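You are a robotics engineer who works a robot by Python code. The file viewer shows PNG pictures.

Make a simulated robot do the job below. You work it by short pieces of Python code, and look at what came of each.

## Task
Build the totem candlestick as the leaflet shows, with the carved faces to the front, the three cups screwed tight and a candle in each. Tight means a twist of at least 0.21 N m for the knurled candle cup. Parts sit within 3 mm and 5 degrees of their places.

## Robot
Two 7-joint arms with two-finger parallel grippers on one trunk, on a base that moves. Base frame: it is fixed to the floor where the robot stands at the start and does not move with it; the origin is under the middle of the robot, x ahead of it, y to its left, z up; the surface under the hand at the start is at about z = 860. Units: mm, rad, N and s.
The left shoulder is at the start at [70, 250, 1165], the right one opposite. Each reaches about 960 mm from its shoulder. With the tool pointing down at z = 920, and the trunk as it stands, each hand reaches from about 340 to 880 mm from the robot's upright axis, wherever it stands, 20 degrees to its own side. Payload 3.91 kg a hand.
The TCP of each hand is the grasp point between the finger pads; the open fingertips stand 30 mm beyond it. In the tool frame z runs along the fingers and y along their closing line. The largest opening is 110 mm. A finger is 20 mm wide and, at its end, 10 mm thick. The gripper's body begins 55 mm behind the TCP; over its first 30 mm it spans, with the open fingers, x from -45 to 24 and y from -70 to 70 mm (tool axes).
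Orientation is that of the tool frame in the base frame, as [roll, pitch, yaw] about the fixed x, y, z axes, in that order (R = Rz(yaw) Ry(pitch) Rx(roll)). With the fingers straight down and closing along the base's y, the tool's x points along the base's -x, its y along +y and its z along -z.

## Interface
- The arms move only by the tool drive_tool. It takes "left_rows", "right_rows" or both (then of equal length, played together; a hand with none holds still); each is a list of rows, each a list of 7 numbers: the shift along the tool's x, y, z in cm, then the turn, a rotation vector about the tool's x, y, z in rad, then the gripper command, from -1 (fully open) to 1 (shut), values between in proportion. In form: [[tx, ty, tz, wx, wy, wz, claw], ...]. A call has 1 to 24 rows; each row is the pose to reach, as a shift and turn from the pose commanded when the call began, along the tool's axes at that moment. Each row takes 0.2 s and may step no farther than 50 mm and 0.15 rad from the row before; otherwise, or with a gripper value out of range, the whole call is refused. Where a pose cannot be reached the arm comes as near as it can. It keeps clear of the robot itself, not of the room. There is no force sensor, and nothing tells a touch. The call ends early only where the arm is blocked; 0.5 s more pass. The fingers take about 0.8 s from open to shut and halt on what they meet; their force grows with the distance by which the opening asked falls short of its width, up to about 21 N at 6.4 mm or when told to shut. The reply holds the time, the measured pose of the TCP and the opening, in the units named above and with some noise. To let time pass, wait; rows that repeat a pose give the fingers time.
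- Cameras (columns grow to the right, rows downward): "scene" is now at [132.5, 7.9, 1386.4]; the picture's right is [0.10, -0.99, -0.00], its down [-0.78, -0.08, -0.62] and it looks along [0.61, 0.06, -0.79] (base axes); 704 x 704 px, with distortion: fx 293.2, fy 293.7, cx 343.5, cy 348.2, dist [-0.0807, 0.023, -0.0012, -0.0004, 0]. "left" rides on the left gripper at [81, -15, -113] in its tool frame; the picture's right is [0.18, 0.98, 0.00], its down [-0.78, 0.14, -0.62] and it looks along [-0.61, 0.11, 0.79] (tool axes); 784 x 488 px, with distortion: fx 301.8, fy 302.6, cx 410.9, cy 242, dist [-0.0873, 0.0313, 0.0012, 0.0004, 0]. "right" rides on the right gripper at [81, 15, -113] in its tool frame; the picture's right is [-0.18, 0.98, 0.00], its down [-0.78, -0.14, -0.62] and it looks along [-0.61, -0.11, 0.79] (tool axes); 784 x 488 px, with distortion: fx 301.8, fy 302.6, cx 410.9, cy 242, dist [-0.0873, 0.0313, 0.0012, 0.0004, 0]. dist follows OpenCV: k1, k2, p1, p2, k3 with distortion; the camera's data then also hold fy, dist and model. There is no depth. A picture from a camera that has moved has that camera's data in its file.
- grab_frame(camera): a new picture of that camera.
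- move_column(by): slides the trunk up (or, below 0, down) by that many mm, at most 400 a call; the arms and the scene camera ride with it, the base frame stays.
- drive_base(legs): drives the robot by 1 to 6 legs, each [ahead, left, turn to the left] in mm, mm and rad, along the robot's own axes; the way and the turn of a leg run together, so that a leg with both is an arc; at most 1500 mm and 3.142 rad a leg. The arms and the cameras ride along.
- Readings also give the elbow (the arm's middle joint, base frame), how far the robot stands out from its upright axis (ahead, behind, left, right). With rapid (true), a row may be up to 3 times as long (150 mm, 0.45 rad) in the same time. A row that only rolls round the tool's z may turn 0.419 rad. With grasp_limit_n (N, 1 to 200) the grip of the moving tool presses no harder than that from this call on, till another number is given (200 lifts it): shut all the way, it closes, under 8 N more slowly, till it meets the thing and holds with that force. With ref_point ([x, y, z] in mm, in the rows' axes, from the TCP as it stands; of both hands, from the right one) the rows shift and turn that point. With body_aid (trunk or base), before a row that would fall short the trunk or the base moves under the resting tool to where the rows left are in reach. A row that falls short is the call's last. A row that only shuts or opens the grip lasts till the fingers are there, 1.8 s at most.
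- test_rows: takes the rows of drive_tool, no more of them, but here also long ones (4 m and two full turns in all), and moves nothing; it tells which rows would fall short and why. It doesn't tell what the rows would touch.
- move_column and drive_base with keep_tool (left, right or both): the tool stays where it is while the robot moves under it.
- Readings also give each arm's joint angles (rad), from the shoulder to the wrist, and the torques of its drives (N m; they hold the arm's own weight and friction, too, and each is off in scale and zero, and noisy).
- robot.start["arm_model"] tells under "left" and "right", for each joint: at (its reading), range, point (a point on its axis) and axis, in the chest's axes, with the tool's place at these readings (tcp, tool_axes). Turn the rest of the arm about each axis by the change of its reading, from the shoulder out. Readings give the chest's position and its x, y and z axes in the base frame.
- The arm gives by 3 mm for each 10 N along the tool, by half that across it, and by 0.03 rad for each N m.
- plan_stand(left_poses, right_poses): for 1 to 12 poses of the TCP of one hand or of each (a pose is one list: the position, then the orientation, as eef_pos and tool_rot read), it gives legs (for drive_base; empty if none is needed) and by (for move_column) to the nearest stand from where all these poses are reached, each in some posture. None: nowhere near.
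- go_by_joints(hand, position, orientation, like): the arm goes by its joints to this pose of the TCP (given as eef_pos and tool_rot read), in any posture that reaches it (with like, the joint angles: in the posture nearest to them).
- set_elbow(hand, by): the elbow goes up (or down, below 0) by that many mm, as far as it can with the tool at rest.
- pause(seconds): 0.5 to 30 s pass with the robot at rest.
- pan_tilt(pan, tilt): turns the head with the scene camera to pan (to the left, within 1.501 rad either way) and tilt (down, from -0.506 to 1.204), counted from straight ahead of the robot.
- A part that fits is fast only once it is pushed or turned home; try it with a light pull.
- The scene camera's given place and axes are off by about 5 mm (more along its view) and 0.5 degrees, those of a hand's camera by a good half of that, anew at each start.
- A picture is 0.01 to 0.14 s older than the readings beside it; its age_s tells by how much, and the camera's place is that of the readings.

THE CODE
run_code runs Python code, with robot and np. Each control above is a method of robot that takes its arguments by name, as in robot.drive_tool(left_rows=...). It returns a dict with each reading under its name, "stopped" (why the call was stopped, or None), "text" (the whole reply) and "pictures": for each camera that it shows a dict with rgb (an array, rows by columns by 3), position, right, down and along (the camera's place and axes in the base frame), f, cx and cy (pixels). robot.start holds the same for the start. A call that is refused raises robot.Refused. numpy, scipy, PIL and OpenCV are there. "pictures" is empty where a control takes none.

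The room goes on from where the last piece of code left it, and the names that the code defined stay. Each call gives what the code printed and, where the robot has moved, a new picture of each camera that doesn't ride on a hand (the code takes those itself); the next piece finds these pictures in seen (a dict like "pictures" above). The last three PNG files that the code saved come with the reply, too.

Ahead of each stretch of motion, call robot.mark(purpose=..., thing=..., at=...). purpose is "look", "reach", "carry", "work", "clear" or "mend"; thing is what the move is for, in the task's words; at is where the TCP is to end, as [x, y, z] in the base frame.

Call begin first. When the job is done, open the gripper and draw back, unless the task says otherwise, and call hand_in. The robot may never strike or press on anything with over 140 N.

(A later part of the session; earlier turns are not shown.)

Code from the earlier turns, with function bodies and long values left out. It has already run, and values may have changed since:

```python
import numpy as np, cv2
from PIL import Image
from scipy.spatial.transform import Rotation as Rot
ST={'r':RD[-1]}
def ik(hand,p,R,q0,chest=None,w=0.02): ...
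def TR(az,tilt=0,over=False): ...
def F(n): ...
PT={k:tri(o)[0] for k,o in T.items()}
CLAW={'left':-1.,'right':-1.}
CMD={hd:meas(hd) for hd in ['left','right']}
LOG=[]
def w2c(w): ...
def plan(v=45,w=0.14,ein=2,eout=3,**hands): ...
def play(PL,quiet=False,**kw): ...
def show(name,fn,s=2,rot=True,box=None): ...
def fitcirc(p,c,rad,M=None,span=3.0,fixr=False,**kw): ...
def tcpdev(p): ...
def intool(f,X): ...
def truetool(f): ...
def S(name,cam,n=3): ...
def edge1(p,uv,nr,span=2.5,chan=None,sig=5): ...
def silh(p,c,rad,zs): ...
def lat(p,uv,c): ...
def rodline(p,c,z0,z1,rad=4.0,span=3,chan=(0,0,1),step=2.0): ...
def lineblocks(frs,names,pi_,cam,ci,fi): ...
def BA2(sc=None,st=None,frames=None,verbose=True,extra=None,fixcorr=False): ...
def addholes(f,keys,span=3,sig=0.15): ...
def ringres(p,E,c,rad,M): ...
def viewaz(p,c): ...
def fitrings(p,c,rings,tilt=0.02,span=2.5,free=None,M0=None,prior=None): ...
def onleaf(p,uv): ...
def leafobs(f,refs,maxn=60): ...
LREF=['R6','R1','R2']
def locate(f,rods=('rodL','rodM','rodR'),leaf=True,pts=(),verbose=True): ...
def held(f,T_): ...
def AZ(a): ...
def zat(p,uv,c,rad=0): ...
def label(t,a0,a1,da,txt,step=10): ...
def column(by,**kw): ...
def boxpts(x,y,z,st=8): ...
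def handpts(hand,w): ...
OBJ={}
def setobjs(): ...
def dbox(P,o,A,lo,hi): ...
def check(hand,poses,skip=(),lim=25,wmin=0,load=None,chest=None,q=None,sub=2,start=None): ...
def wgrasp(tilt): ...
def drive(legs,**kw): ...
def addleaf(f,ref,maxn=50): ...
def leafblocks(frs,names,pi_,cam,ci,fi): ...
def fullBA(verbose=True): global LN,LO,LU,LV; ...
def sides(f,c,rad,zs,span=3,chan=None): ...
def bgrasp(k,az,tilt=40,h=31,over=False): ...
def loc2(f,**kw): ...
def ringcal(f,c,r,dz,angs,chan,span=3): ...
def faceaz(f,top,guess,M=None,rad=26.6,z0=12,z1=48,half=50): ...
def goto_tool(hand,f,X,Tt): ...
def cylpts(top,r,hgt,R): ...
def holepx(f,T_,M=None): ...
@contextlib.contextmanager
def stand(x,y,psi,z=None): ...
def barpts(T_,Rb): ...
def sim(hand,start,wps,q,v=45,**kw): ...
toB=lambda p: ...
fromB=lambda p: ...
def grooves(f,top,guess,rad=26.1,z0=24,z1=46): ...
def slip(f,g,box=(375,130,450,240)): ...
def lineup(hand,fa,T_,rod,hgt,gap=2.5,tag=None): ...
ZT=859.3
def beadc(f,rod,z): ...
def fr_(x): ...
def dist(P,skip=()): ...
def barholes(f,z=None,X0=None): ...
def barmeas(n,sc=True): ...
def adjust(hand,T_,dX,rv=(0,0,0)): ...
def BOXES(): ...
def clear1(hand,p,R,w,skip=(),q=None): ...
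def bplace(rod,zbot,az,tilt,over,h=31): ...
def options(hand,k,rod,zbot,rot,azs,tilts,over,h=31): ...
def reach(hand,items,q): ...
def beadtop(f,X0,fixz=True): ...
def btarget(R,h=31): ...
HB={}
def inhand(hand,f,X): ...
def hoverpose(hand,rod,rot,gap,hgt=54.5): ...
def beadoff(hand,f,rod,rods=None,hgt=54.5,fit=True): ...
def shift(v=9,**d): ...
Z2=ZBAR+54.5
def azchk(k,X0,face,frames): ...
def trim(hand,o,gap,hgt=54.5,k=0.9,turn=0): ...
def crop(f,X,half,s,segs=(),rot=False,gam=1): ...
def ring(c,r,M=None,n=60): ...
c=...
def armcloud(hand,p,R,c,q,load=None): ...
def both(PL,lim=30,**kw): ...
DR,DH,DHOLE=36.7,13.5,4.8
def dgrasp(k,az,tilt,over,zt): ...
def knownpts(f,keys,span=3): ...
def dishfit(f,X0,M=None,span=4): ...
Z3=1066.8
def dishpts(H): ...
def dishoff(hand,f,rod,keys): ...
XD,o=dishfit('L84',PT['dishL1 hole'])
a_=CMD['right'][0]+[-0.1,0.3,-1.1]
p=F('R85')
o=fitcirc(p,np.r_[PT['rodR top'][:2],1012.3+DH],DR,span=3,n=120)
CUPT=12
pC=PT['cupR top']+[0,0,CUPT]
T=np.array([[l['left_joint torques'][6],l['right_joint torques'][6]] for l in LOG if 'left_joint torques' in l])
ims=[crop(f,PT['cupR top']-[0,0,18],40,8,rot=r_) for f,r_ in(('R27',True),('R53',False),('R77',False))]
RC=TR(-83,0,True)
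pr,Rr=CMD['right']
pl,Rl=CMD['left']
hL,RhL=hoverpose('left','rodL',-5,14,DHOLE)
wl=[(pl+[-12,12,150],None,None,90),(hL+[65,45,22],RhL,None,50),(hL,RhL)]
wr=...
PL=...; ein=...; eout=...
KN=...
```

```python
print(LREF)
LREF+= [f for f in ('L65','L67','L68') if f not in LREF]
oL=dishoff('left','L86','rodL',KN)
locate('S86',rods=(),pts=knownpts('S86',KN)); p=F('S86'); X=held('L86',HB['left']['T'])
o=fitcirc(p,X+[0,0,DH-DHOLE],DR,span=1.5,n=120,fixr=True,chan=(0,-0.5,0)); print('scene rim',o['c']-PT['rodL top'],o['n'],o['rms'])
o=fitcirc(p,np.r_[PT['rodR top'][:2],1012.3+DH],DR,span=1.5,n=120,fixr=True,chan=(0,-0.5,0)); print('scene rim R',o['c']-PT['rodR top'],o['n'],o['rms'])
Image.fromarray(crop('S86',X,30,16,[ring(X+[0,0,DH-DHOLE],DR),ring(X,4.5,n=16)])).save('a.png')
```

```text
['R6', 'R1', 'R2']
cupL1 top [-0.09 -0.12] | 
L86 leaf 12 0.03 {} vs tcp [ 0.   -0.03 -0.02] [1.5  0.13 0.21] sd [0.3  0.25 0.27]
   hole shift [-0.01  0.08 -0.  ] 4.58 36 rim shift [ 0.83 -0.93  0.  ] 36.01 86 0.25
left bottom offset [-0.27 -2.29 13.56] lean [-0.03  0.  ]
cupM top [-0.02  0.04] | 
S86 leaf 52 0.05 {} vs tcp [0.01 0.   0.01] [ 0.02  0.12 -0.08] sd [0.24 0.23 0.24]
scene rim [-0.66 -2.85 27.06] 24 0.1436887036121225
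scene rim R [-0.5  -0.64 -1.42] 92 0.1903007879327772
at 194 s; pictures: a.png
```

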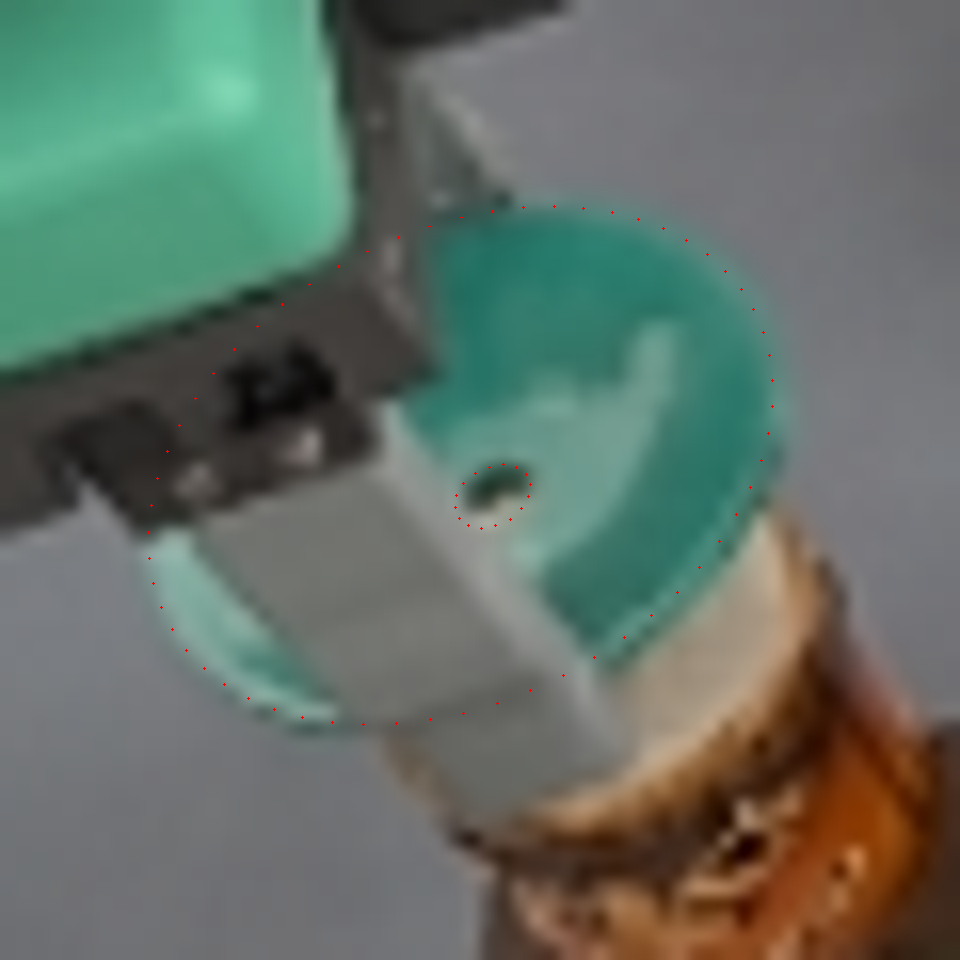

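```python
def cupfit(f,X0,M=None,span=4):
    p=F(f); a=fitcirc(p,X0,10.05,M,span=span,n=72,chan=(0.5,0.5,0)); print(f,'cup inner',a['c'],round(a['r'],2),a['n'],round(a['rms'],2)); return a['c'],a
XC,o=cupfit('R86',PT['cupR top']); t,Rt=truetool('R86'); print(t-CMD['right'][0],np.degrees(Rot.from_matrix(Rt@RC.T).as_rotvec()),PT['cupR top'])
RC2=Rot.from_rotvec(np.radians([0.28,0.2,0])).as_matrix()@RC
gC=CMD['right'][0]+RC@intool('R86',XC)-RC2@[0,0,CUPT]
gC=CMD['right'][0]+(XC-t)+[0,0,CUPT]; print(gC-pC)
PL=plan(v=13,ein=1,eout=2,left=[trim('left',oL,2.5,DHOLE)],right=[(gC+[0,-1.5,12],RC2,w2c(46),10),(gC,RC2,w2c(44))]); check('right',PL['right'],lim=25); play(PL)
S('R87','right'); S('L87','left'); oL=dishoff('left','L87','rodL',KN); XC,o=cupfit('R87',PT['cupR top']); print(intool('R87',XC))
t,Rt=truetool('R87'); print('tool z',np.degrees(Rt[:2,2])); show('R87','a.png',rot=True)
```

```text
R86 cup inner [ 774.45 -336.94  895.81] 10.89 72 0.11
[ 4.24 -0.34  3.74] [-0.35 -0.36 -0.07] [ 774.36 -337.28  895.81]
[-4.15  0.68 -3.74]
right ik err 0.0 q [ 1.34  0.68 -1.69  1.3  -1.68  1.26  2.32] elbow [ 528. -594. 1207.] | finger-cupR 2@5, body-leaflet 12@5, wrist-leaflet 14@5, finger-table 15@5
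t 196.2 left [ 479.2  107.5 1065. ] err [-1.65 -2.75  0.86] [-0.22 -0.23  0.28] w 71.2 q [1.384, 0.895, -1.435, 2.115, 1.463, -1.616, -0.136] elb [254.9, 409.4, 1238.1] chest [53.9, -199.8, 1285.1]
t 196.2 right [ 773.5 -336.4  907.4] err [3.29 0.2  3.33] [-0.23 -0.16 -0.08] w 44.2 q [1.34, 0.684, -1.684, 1.318, -1.684, 1.272, 2.323] elb [524.6, -597.0, 1208.8] chest [53.9, -199.8, 1285.1]
["left joints allow a turn about the tool's z of: [2.793, -3.142]", "right joints allow a turn about the tool's z of: [0.698, -5.236]"]
cupL1 top [-0.28 -1.55] | 
L87 leaf 11 0.07 {} vs tcp [-0.01 -0.02 -0.04] [ 1.32  0.12 -0.69] sd [0.29 0.27 0.27]
   hole shift [0.03 0.02 0.  ] 4.52 33 rim shift [ 0.79 -0.94  0.  ] 36.02 83 0.25
left bottom offset [0.31 0.46 2.86] lean [-0.02  0.01]
R87 cup inner [ 774.52 -336.69  895.81] 10.88 72 0.14
[ 0.25 -1.02 11.54]
tool z [-0.05  0.05]
at 196 s; pictures: scene, a.png
```

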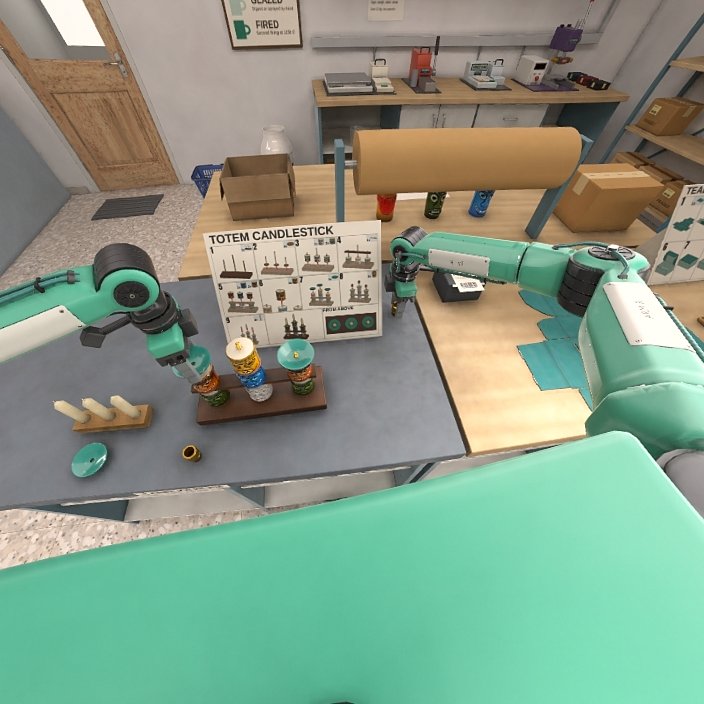

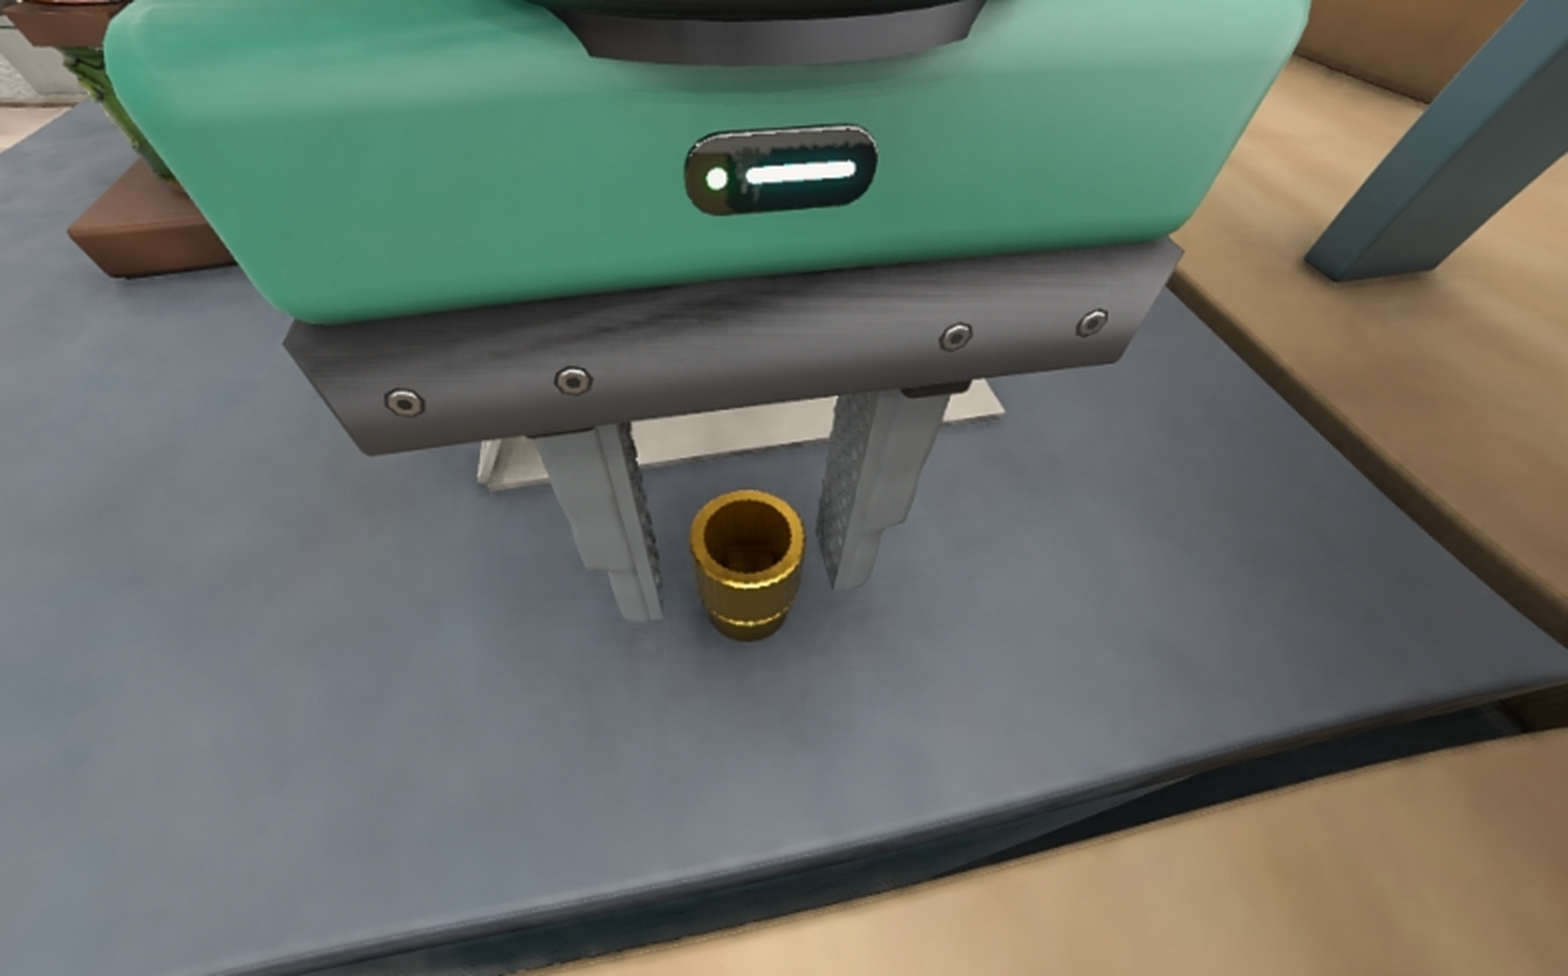

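```python
pl,Rl=CMD['left']; pr,Rr=CMD['right']
PL=plan(v=4.5,ein=1,eout=1,left=[(pl+[-0.2,-0.35,-1.5],Rl,None,1),(pl+[-0.2,-0.35,-16.9],Rl)]); n=len(PL['left']); pr2=pr+Rr@[0.2,-0.8,-0.3]
PL['right']=[(pr2,Rr,w2c(w_)) for w_ in np.r_[np.linspace(44,22,n)[1:],0]]
play(PL)
S('R88','right'); S('L88','left'); oL=dishoff('left','L88','rodL',KN); XC,o=cupfit('R88',PT['cupR top']); print(intool('R88',XC))
show('L88','b.png')
p=F('R88'); Image.fromarray(crop('R88',XC-[0,0,16],50,10,[ring(XC,10.9),ring(XC,14.5),ring(np.r_[XC[:2],ZT],11.5)],rot=True,gam=0.7)).save('a.png')
```

```text
t 198.1 left [ 479.4  106.5 1047.5] err [-1.25 -3.4   0.26] [-0.17 -0.33  0.28] w 71.2 q [1.356, 0.894, -1.449, 2.11, 1.428, -1.593, -0.138] elb [256.3, 405.0, 1231.6] chest [53.8, -199.9, 1285.1]
t 198.1 right [ 773.4 -336.6  907.8] err [2.37 0.11 3.44] [-0.24 -0.05 -0.08] w 27.9 q [1.342, 0.682, -1.682, 1.311, -1.681, 1.278, 2.318] elb [529.0, -595.3, 1210.8] chest [53.8, -199.9, 1285.1]
["left joints allow a turn about the tool's z of: [2.793, -3.142]", "right joints allow a turn about the tool's z of: [0.698, -5.236]"]
cupL1 top [-1.41 -0.62] | 
L88 leaf 5 0.04 {} vs tcp [-0.    0.   -0.02] [ 0.95  0.25 -0.06] sd [0.27 0.26 0.26]
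   hole shift [ 0.04 -0.09  0.  ] 4.65 25 rim shift [ 0.78 -0.92  0.  ] 36.03 80 0.24
left bottom offset [  0.18  -0.35 -14.03] lean [-0.1  -0.04]
R88 cup inner [ 773.33 -336.34  895.81] 10.81 72 0.13
[-0.25  0.15 11.92]
at 198 s; pictures: scene, b.png, a.png
```

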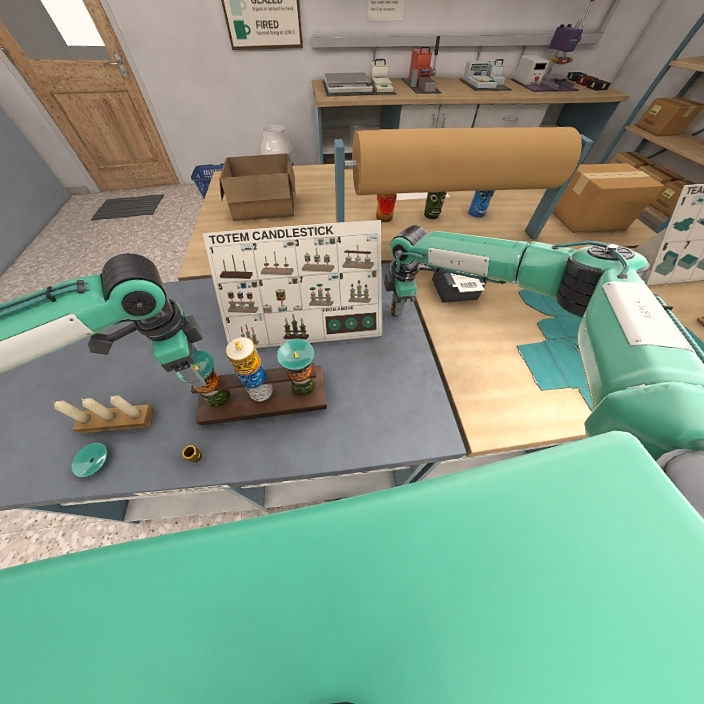

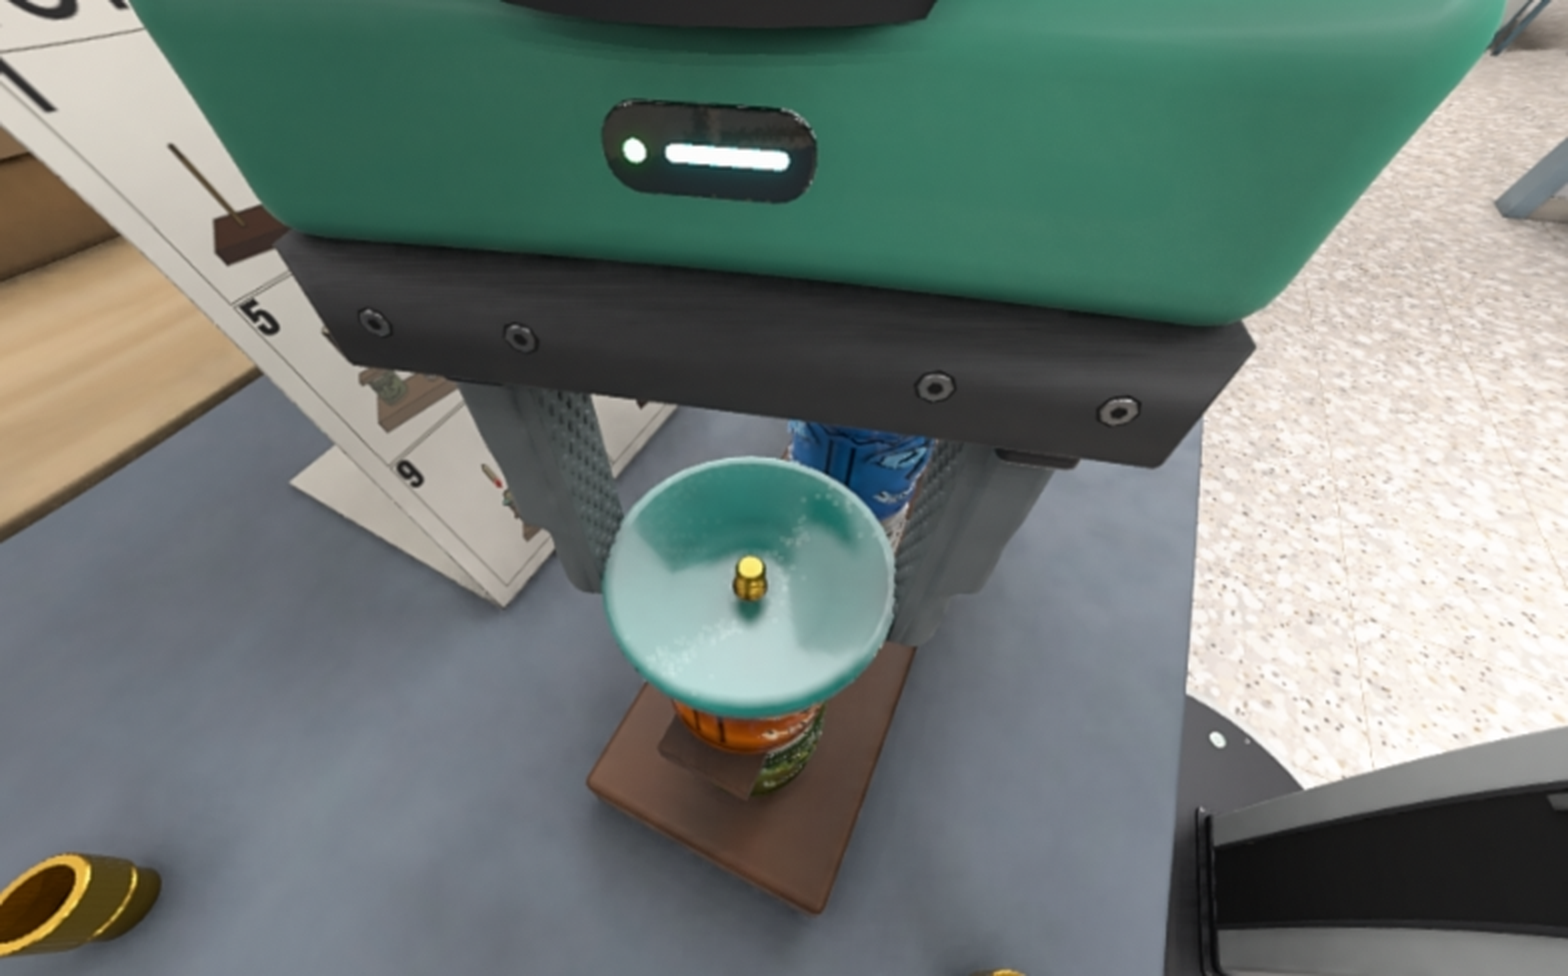

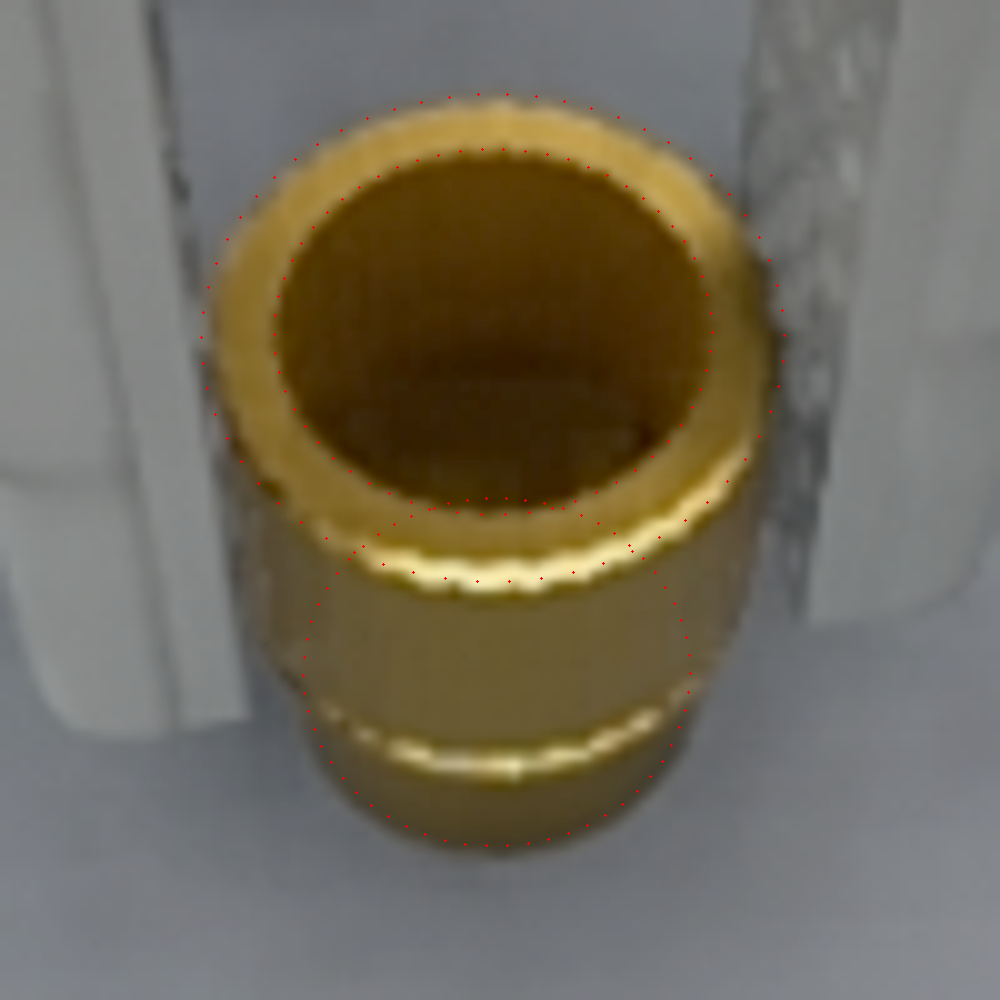

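```python
inhand('right','R88',XC); CH=36.5
robot.mark(purpose='clear',thing='teal dish',at=list(map(float,CMD['left'][0]-[0,0,0.8])))
a_=CMD['left'][0]+[-0.1,0.2,-0.7]
play({'left':[(a_,CMD['left'][1],CLAW['left']),(a_,CMD['left'][1],w2c(90))]})
OBJ['dish2L']=(PT['rodL top'][:2],37.5,Z2+4,Z2+15.3)
pD2,RD2=dgrasp('dishL2',-8,0,False,21); pl,Rl=CMD['left']
wl=[(pl+[-2,5,50],Rl,None,30),([350,260,1085],TR(-30),w2c(94),110),(pD2+[-5,-10,150],RD2,None,60),(pD2+[0,0,42],RD2,w2c(94))]
PL=plan(v=44,left=wl)
if both(PL,lim=45):
    sim('left',PL['left'][-1],[(pD2,RD2,w2c(88))],np.array([1.06,1.51,-1.63,1.98,1.3,-1.07,0.2]),skip=('dishL2','table'),lim=45)
```

```text
t 198.8 left [ 478.5  109.5 1045.3] err [-2.05 -0.6  -1.24] [-0.22 -0.23  0.28] w 90.1 q [1.353, 0.897, -1.45, 2.112, 1.424, -1.59, -0.14] elb [255.3, 404.9, 1229.2] chest [53.8, -199.8, 1285.0]
["left joints allow a turn about the tool's z of: [2.793, -3.142]"]
left ik err 0.0 q [ 1.16  1.56 -1.62  2.04  1.35 -1.17  0.17] elbow [   1.  453. 1275.] | finger-dish2L 6@0, finger-red2L 17@0, body-candle3 26@12, finger-dishL2 31@12, finger-rodL 40@0, body-candle2 41@12
arms apart 380 @ 0 | 13 every row is in reach
left ik err 0.0 q [ 1.07  1.51 -1.62  1.98  1.3  -1.08  0.19] elbow [  17.  455. 1264.] | body-candle3 23@0, body-candle2 40@0, finger-rack 41@2
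   rows 3 elbow z min 1264
at 199 s; pictures: scene
```

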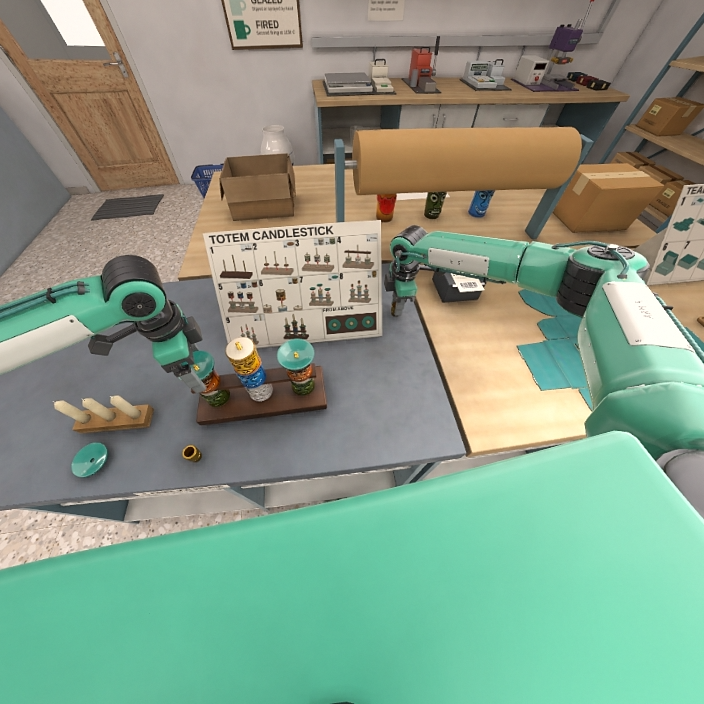

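```python
pD2,RD2=dgrasp('dishL2',2,0,False,21)
wl=[(pl+[-2,5,50],Rl,None,30),([350,260,1085],TR(-25),w2c(94),110),(pD2+[-5,-10,150],RD2,None,60),(pD2+[0,0,42],RD2,w2c(94))]
PL=plan(v=44,left=wl)
if both(PL,lim=45):
    robot.mark(purpose='reach',thing='teal dish',at=list(map(float,pD2)))
    play(PL); S('L89','left'); show('L89','b.png')
    XD,o=dishfit('L89',PT['dishL2 hole'])
```

```text
left ik err 0.0 q [ 1.16  1.56 -1.61  2.04  1.35 -1.17  0.34] elbow [   1.  453. 1275.] | finger-dish2L 6@0, finger-red2L 17@0, finger-dishL2 31@13, body-candle3 34@13, body-candle2 39@13, finger-rodL 40@0
arms apart 380 @ 0 | 14 every row is in reach
t 202.7 left [328.3 368.3 935.7] err [-1.71 -1.91 -0.1 ] [ 0.1  -0.17  0.27] w 93.8 q [1.075, 1.574, -1.532, 2.056, 1.34, -1.162, 0.356] elb [-4.1, 450.9, 1275.4] chest [53.5, -199.3, 1284.3]
["left joints allow a turn about the tool's z of: [3.316, -2.618]"]
L89 hole [329.14 370.67 864.07] 4.47 36 rim [-0.17 -0.05  8.7 ] 36.9 114 0.16
at 203 s; pictures: scene, b.png
```

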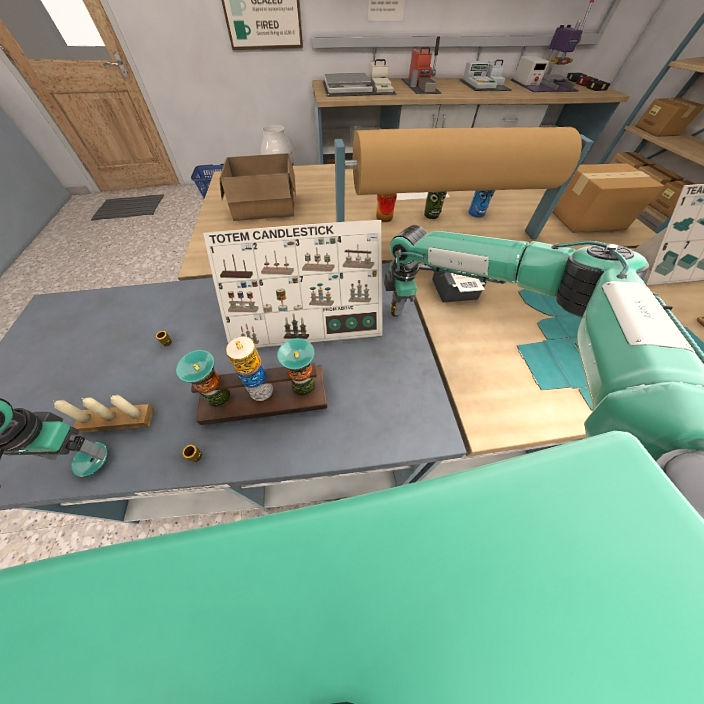

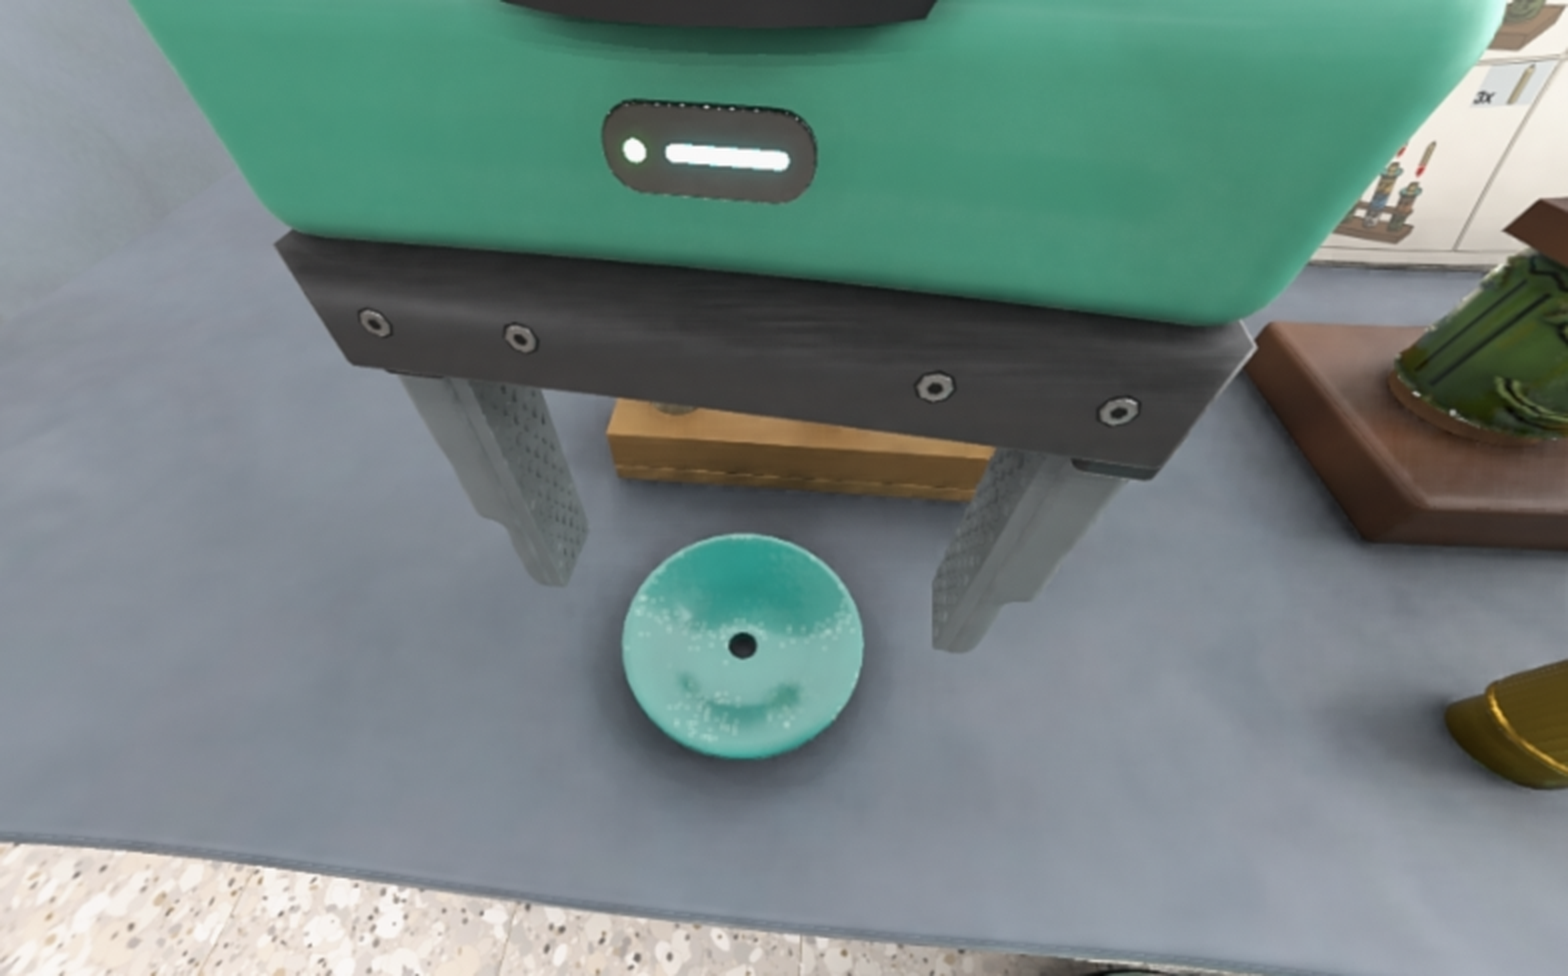

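```python
gD=goto_tool('left','L89',XD+[0,0,DH-DHOLE],np.array([0,0,21])); print(gD-pD2)
PL=plan(v=15,ein=1,eout=2,left=[(gD,RD2,w2c(86))]); PL['left']+=[(gD,RD2,w2c(w_)) for w_ in (80,74,68.5)]; check('left',PL['left'],lim=35); play(PL)
S('L90','left'); XD,o=dishfit('L90',PT['dishL2 hole']); print(intool('L90',XD+[0,0,DH-DHOLE])); inhand('left','L90',XD)
hL,RhL=hoverpose('left','rodM',0,14,DHOLE)
wl=[(gD+[-10,-10,190],None,None,100),(hL+[-75,120,22],RhL,None,90),(hL,RhL)]
PL=plan(v=44,left=wl); both(PL,lim=40,left=dict(load=dishpts(HB['left']),skip=('dishL2','table')))
```

```text
[0.72 2.24 0.24]
left ik err 0.0 q [ 1.03  1.51 -1.58  1.98  1.3  -1.08  0.35] elbow [  16.  456. 1262.] | finger-dishL2 -6@7, finger-table 5@4, body-candle3 31@4
t 205.2 left [328.8 370.  893.7] err [-1.93 -2.45 -0.34] [-0.3  -0.53  0.15] w 73.2 q [1.011, 1.527, -1.569, 1.997, 1.293, -1.066, 0.367] elb [13.1, 456.3, 1265.6] chest [53.5, -199.3, 1284.3]
["left joints allow a turn about the tool's z of: [3.316, -2.618]"]
L90 hole [330.02 369.87 864.07] 4.54 36 rim [0.02 0.04 8.7 ] 37.15 85 0.17
[-1.12 -0.03 20.7 ]
left ik err 0.0 q [ 1.45  0.62 -1.33  2.05  1.56 -1.77  1.23] elbow [ 346.  342. 1249.] | load-rodM 15@15, finger-rodM 24@14, load-rack 29@0, load-yellow3 30@15, body-candle3 32@0, finger-yellow3 34@15, body-candle2 37@0
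arms apart 320 @ 15 | 16 every row is in reach
at 205 s; pictures: scene
```

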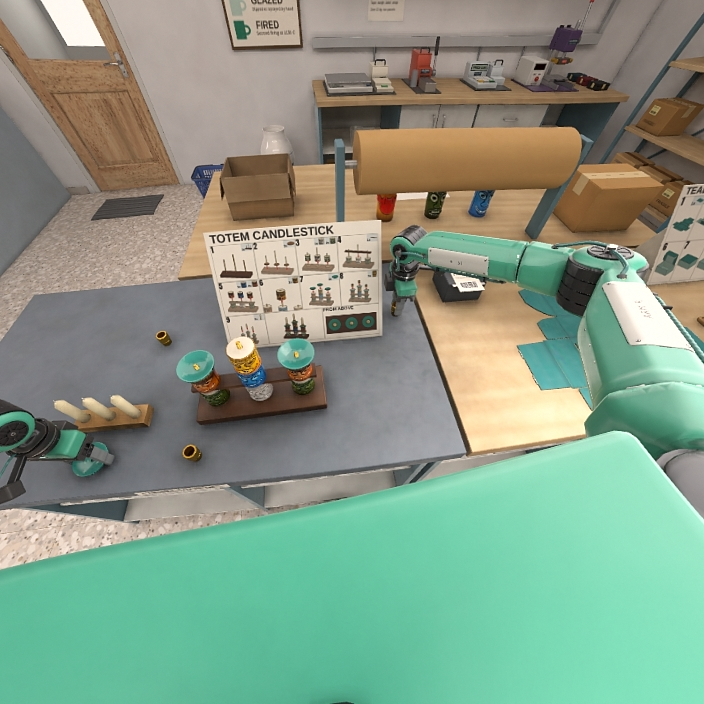

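```python
c=np.array(F('L90')['position']); XD2=c+(XD-c)*36.88/o['r']; inhand('left','L90',XD2); print(HB['left']['T'],ST['r']['left_gripper_width'],robot.grab_frame(camera='left')['left_gripper_width'])
hL,RhL=hoverpose('left','rodM',0,14,DHOLE)
wl=[(gD+[-10,-10,190],None,None,100),(hL+[-75,120,22],RhL,None,90),(hL,RhL)]
PL=plan(v=44,left=wl)
robot.mark(purpose='carry',thing='teal dish',at=list(map(float,hL-[0,0,29])))
play(PL); del OBJ['dishL2']
KN=['cupM top','cupL1 top']
S('L91','left'); S('S91','scene'); show('L91','b.png'); oL=dishoff('left','L91','rodM',KN)
locate('S91',rods=(),pts=knownpts('S91',KN)); X=held('L91',HB['left']['T'])
Image.fromarray(crop('S91',X,30,16,[ring(X+[0,0,DH-DHOLE],DR),ring(X,4.5,n=16)])).save('a.png')
```

```text
Traceback (most recent call last):
  File "code140", line 1, in <module>
    c=np.array(F('L90')['position']); XD2=c+(XD-c)*36.88/o['r']; inhand('left','L90',XD2); print(HB['left']['T'],ST['r']['left_gripper_width'],robot.grab_frame(camera='left')['left_gripper_width'])
                                                                                                                                               ~~~~~~~~~~~~~~~~~~~~~~~~~~~~~~~^^^^^^^^^^^^^^^^^^^^^^
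KeyError: 'left_gripper_width'
at 205 s; pictures: none, as the robot has not moved
```

```python
g=robot.grab_frame(camera='left'); print(g.keys(),g['text']); print(HB['left']['T'])
hL,RhL=hoverpose('left','rodM',0,14,DHOLE)
wl=[(gD+[-10,-10,190],None,None,100),(hL+[-75,120,22],RhL,None,90),(hL,RhL)]
PL=plan(v=44,left=wl)
robot.mark(purpose='carry',thing='teal dish',at=list(map(float,hL-[0,0,29])))
play(PL); del OBJ['dishL2']
KN=['cupM top','cupL1 top']
S('L91','left'); S('S91','scene'); show('L91','b.png'); oL=dishoff('left','L91','rodM',KN)
locate('S91',rods=(),pts=knownpts('S91',KN)); X=held('L91',HB['left']['T'])
Image.fromarray(crop('S91',X,30,16,[ring(X+[0,0,DH-DHOLE],DR),ring(X,4.5,n=16)])).save('a.png')
```

```text
dict_keys(['stopped', 'text', 'taken', 'pictures']) taken
[-0.46 -0.08 28.39]
t 209.6 left [ 496.2   10.5 1129.1] err [-1.36 -1.13 -0.87] [-0.08 -0.35  0.21] w 73.2 q [1.513, 0.635, -1.395, 2.065, 1.588, -1.714, 1.251] elb [343.7, 347.6, 1265.2] chest [54.1, -199.7, 1283.4]
["left joints allow a turn about the tool's z of: [4.189, -1.745]"]
cupL1 top [ 0.46 -0.32] | 
L91 leaf 10 0.06 {} vs tcp [-0.02 -0.02 -0.  ] [ 0.26 -1.01  0.56] sd [0.33 0.35 0.34]
   hole shift [ 0.02 -0.01 -0.  ] 4.59 34 rim shift [ 0.18  0.03 -0.  ] 36.65 85 0.19
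left bottom offset [ 0.85  0.42 14.28] lean [ 0.15 -0.2 ]
cupM top [-0.07  0.09] | cupL1 top [0.06 0.07] | 
S91 leaf 39 0.06 {} vs tcp [0.   0.   0.01] [ 0.05  0.12 -0.12] sd [0.24 0.22 0.25]
at 210 s; pictures: scene, b.png, a.png
```

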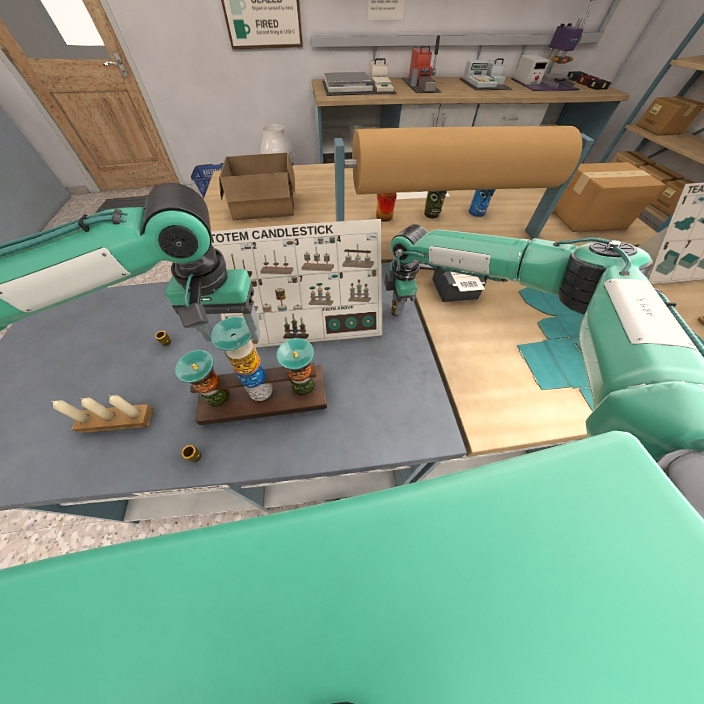

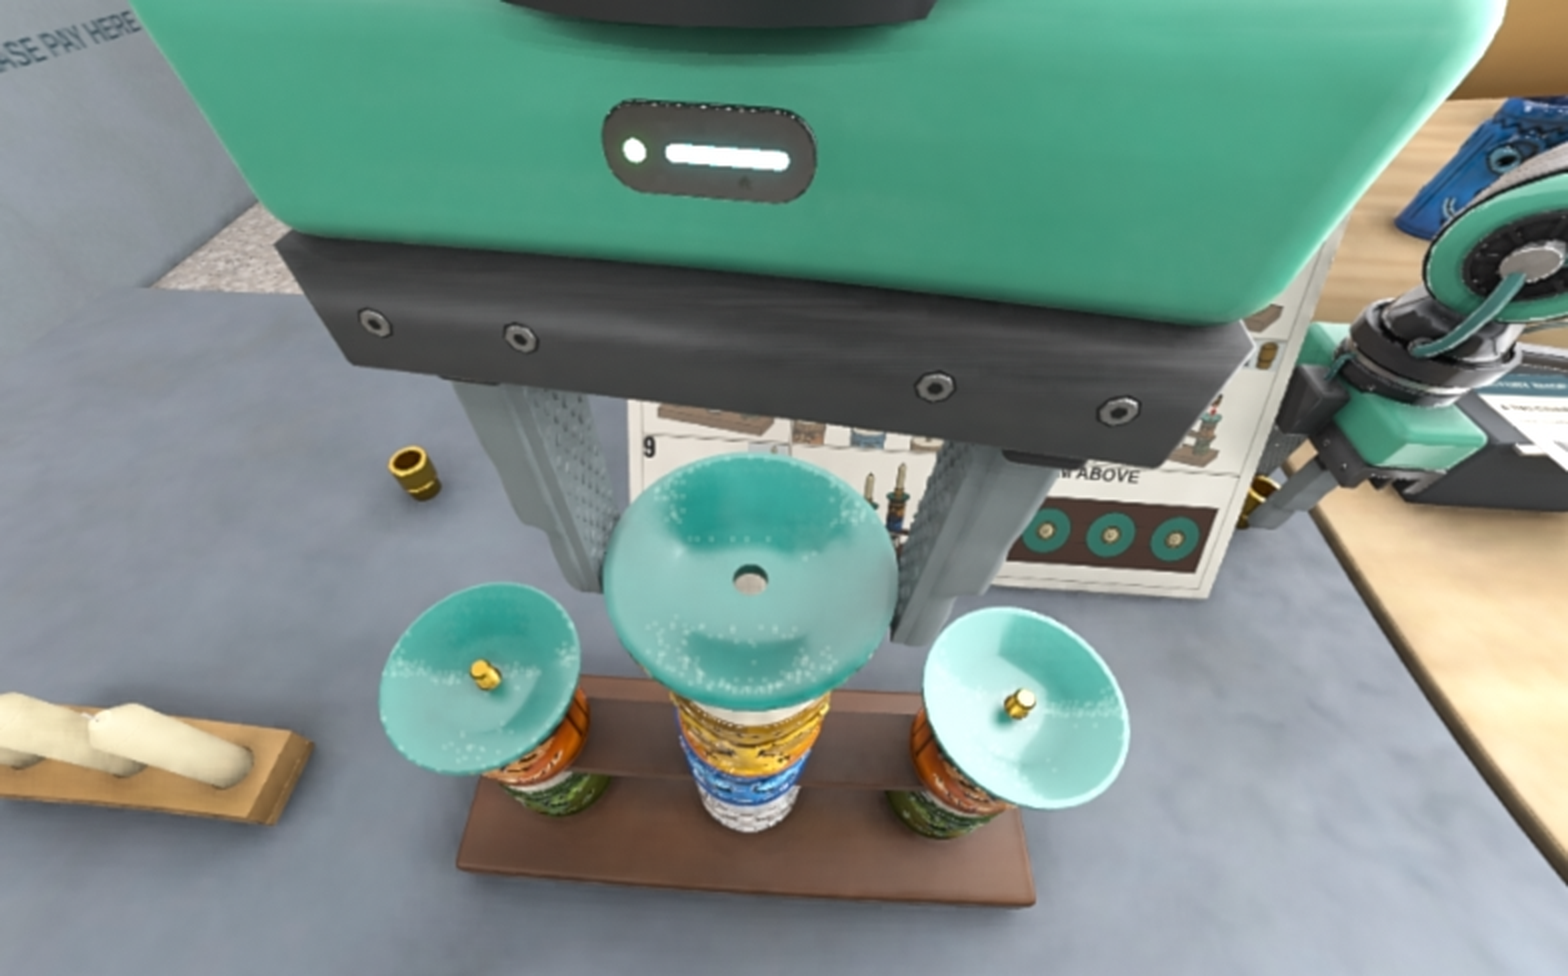

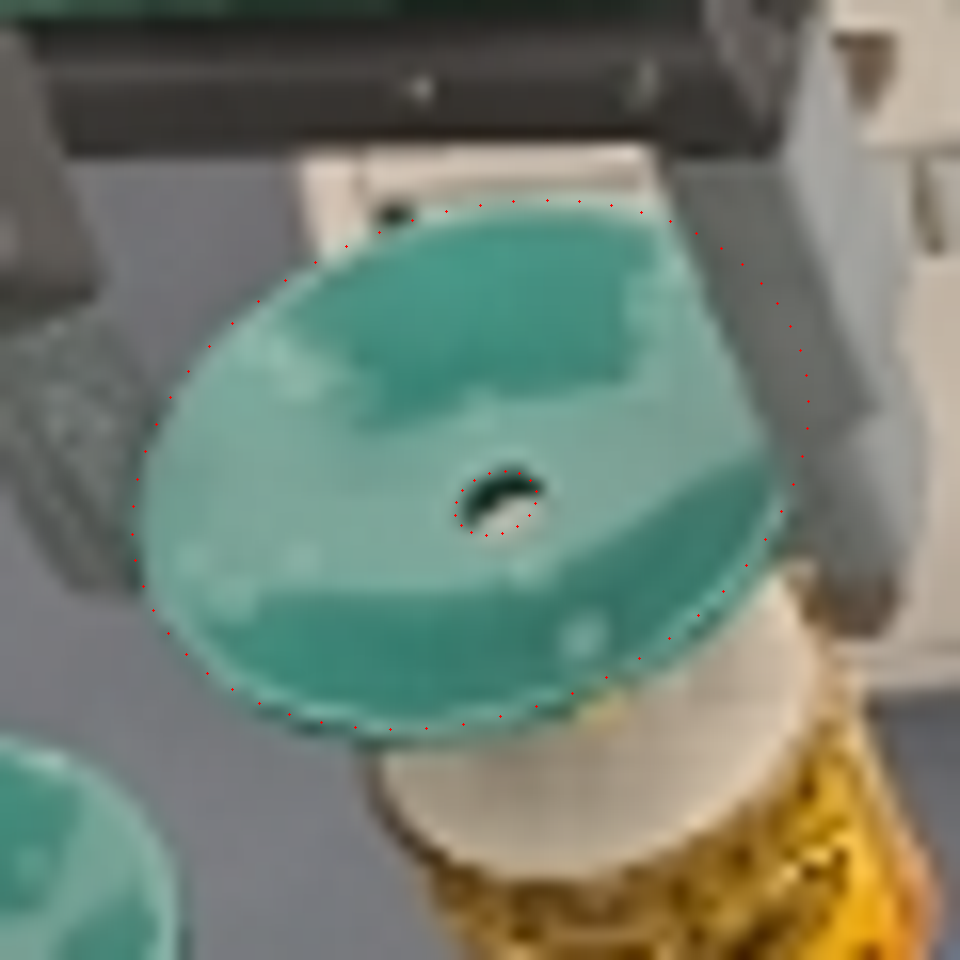

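```python
LREF+=['L77','L79']
oL=dishoff('left','L91','rodM',KN)
play(plan(v=9,ein=1,eout=1,left=[trim('left',(oL[0]+[0,-0.2,0],oL[1]),2.5,DHOLE)]))
S('L92','left'); S('S92','scene'); oL=dishoff('left','L92','rodM',KN)
locate('S92',rods=(),pts=knownpts('S92',KN)); X=held('L92',HB['left']['T'])
Image.fromarray(np.hstack([crop('S92',X,20,16,[ring(X+[0,0,DH-DHOLE],DR),ring(X,4.5,n=16)]),crop('L92',X,20,16,[ring(PT['rodM top'],2.9),ring(PT['rodM top']-[0,0,1],3.85)],rot=True)])).save('a.png')
```

```text
cupL1 top [-0.09  0.02] | 
L91 leaf 16 0.05 {} vs tcp [-0.02 -0.02 -0.  ] [ 0.28 -1.    0.57] sd [0.32 0.34 0.33]
   hole shift [ 0.02 -0.01 -0.  ] 4.59 34 rim shift [ 0.18  0.03 -0.  ] 36.65 85 0.19
left bottom offset [ 0.88  0.42 14.29] lean [ 0.15 -0.2 ]
t 210.5 left [ 496.     9.9 1117.8] err [-0.69 -1.63 -0.38] [ 0.1  -0.21  0.33] w 73.2 q [1.494, 0.637, -1.405, 2.07, 1.566, -1.7, 1.251] elb [343.0, 346.9, 1261.3] chest [54.1, -199.7, 1283.4]
["left joints allow a turn about the tool's z of: [4.189, -1.745]"]
cupL1 top [ 0.43 -0.34] | 
L92 leaf 21 0.06 {} vs tcp [-0.    0.01 -0.05] [-0.16 -0.55  0.36] sd [0.31 0.35 0.31]
   hole shift [ 0.06 -0.01 -0.  ] 4.54 36 rim shift [ 0.17  0.01 -0.  ] 36.65 89 0.19
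left bottom offset [0.19 0.26 2.75] lean [ 0.18 -0.22]
cupM top [-0.06  0.1 ] | cupL1 top [0.07 0.07] | 
S92 leaf 48 0.07 {} vs tcp [0.   0.   0.01] [ 0.07  0.12 -0.12] sd [0.24 0.22 0.25]
at 211 s; pictures: scene, a.png
```

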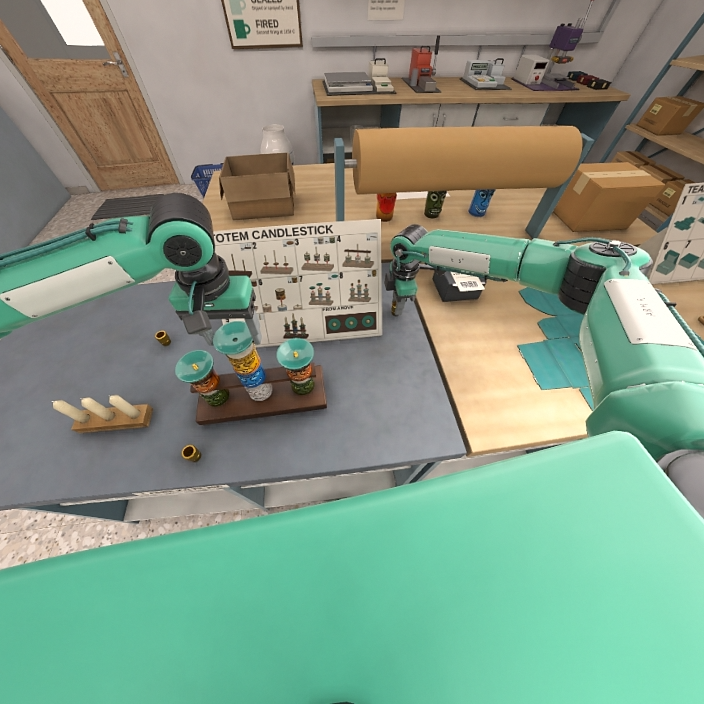

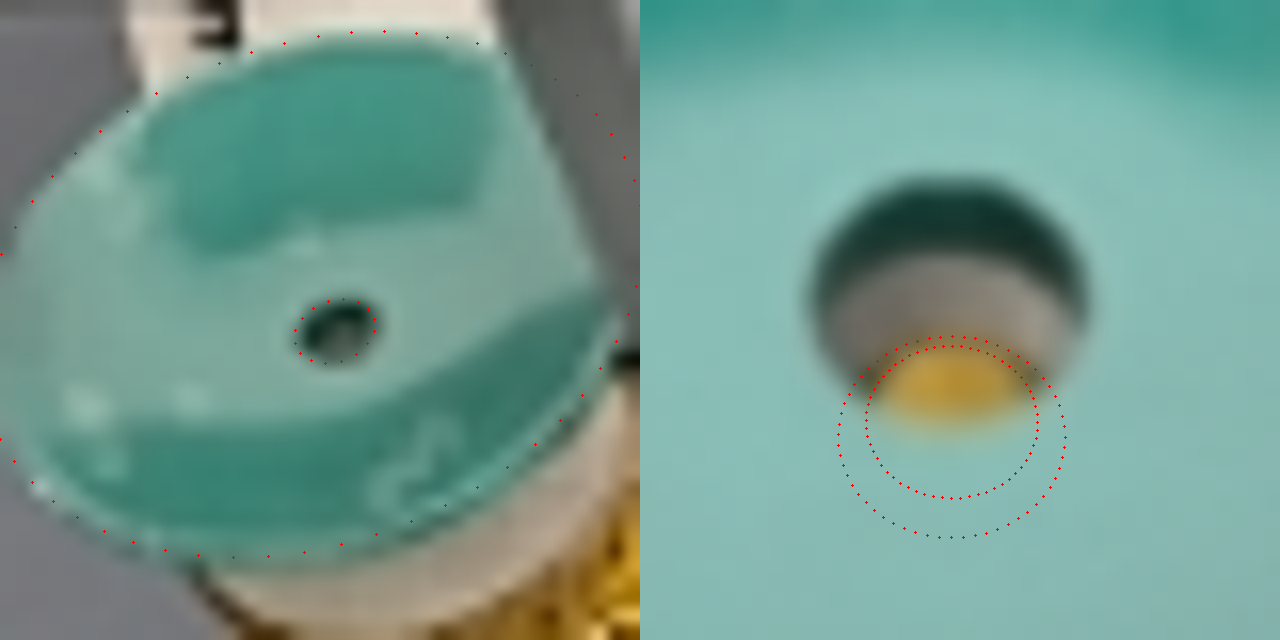

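```python
pl,Rl=CMD['left']
play(plan(v=4.5,ein=1,eout=1,left=[(pl+[-0.1,-0.1,-17.4],Rl)]))
S('L93','left'); oL=dishoff('left','L93','rodM',KN); print('seat',Z3-1082.2); show('L93','b.png')
```

```text
t 211.8 left [ 496.     8.6 1101.8] err [-0.59 -2.83  1.02] [ 0.23 -0.32  0.38] w 73.2 q [1.468, 0.639, -1.422, 2.07, 1.531, -1.681, 1.25] elb [339.6, 346.1, 1252.8] chest [53.8, -199.8, 1283.4]
["left joints allow a turn about the tool's z of: [4.189, -1.745]"]
cupL1 top [0.78 0.29] | 
L93 leaf 21 0.07 {} vs tcp [-0.07  0.03 -0.05] [-0.45  0.02  0.23] sd [0.36 0.4  0.36]
   hole shift [-0.16  0.1   0.  ] 4.33 19 rim shift [ 0.14 -0.02 -0.  ] 36.66 87 0.19
left bottom offset [ -0.09  -0.57 -13.43] lean [ 0.09 -0.28]
seat -15.400000000000091
at 212 s; pictures: scene, b.png
```

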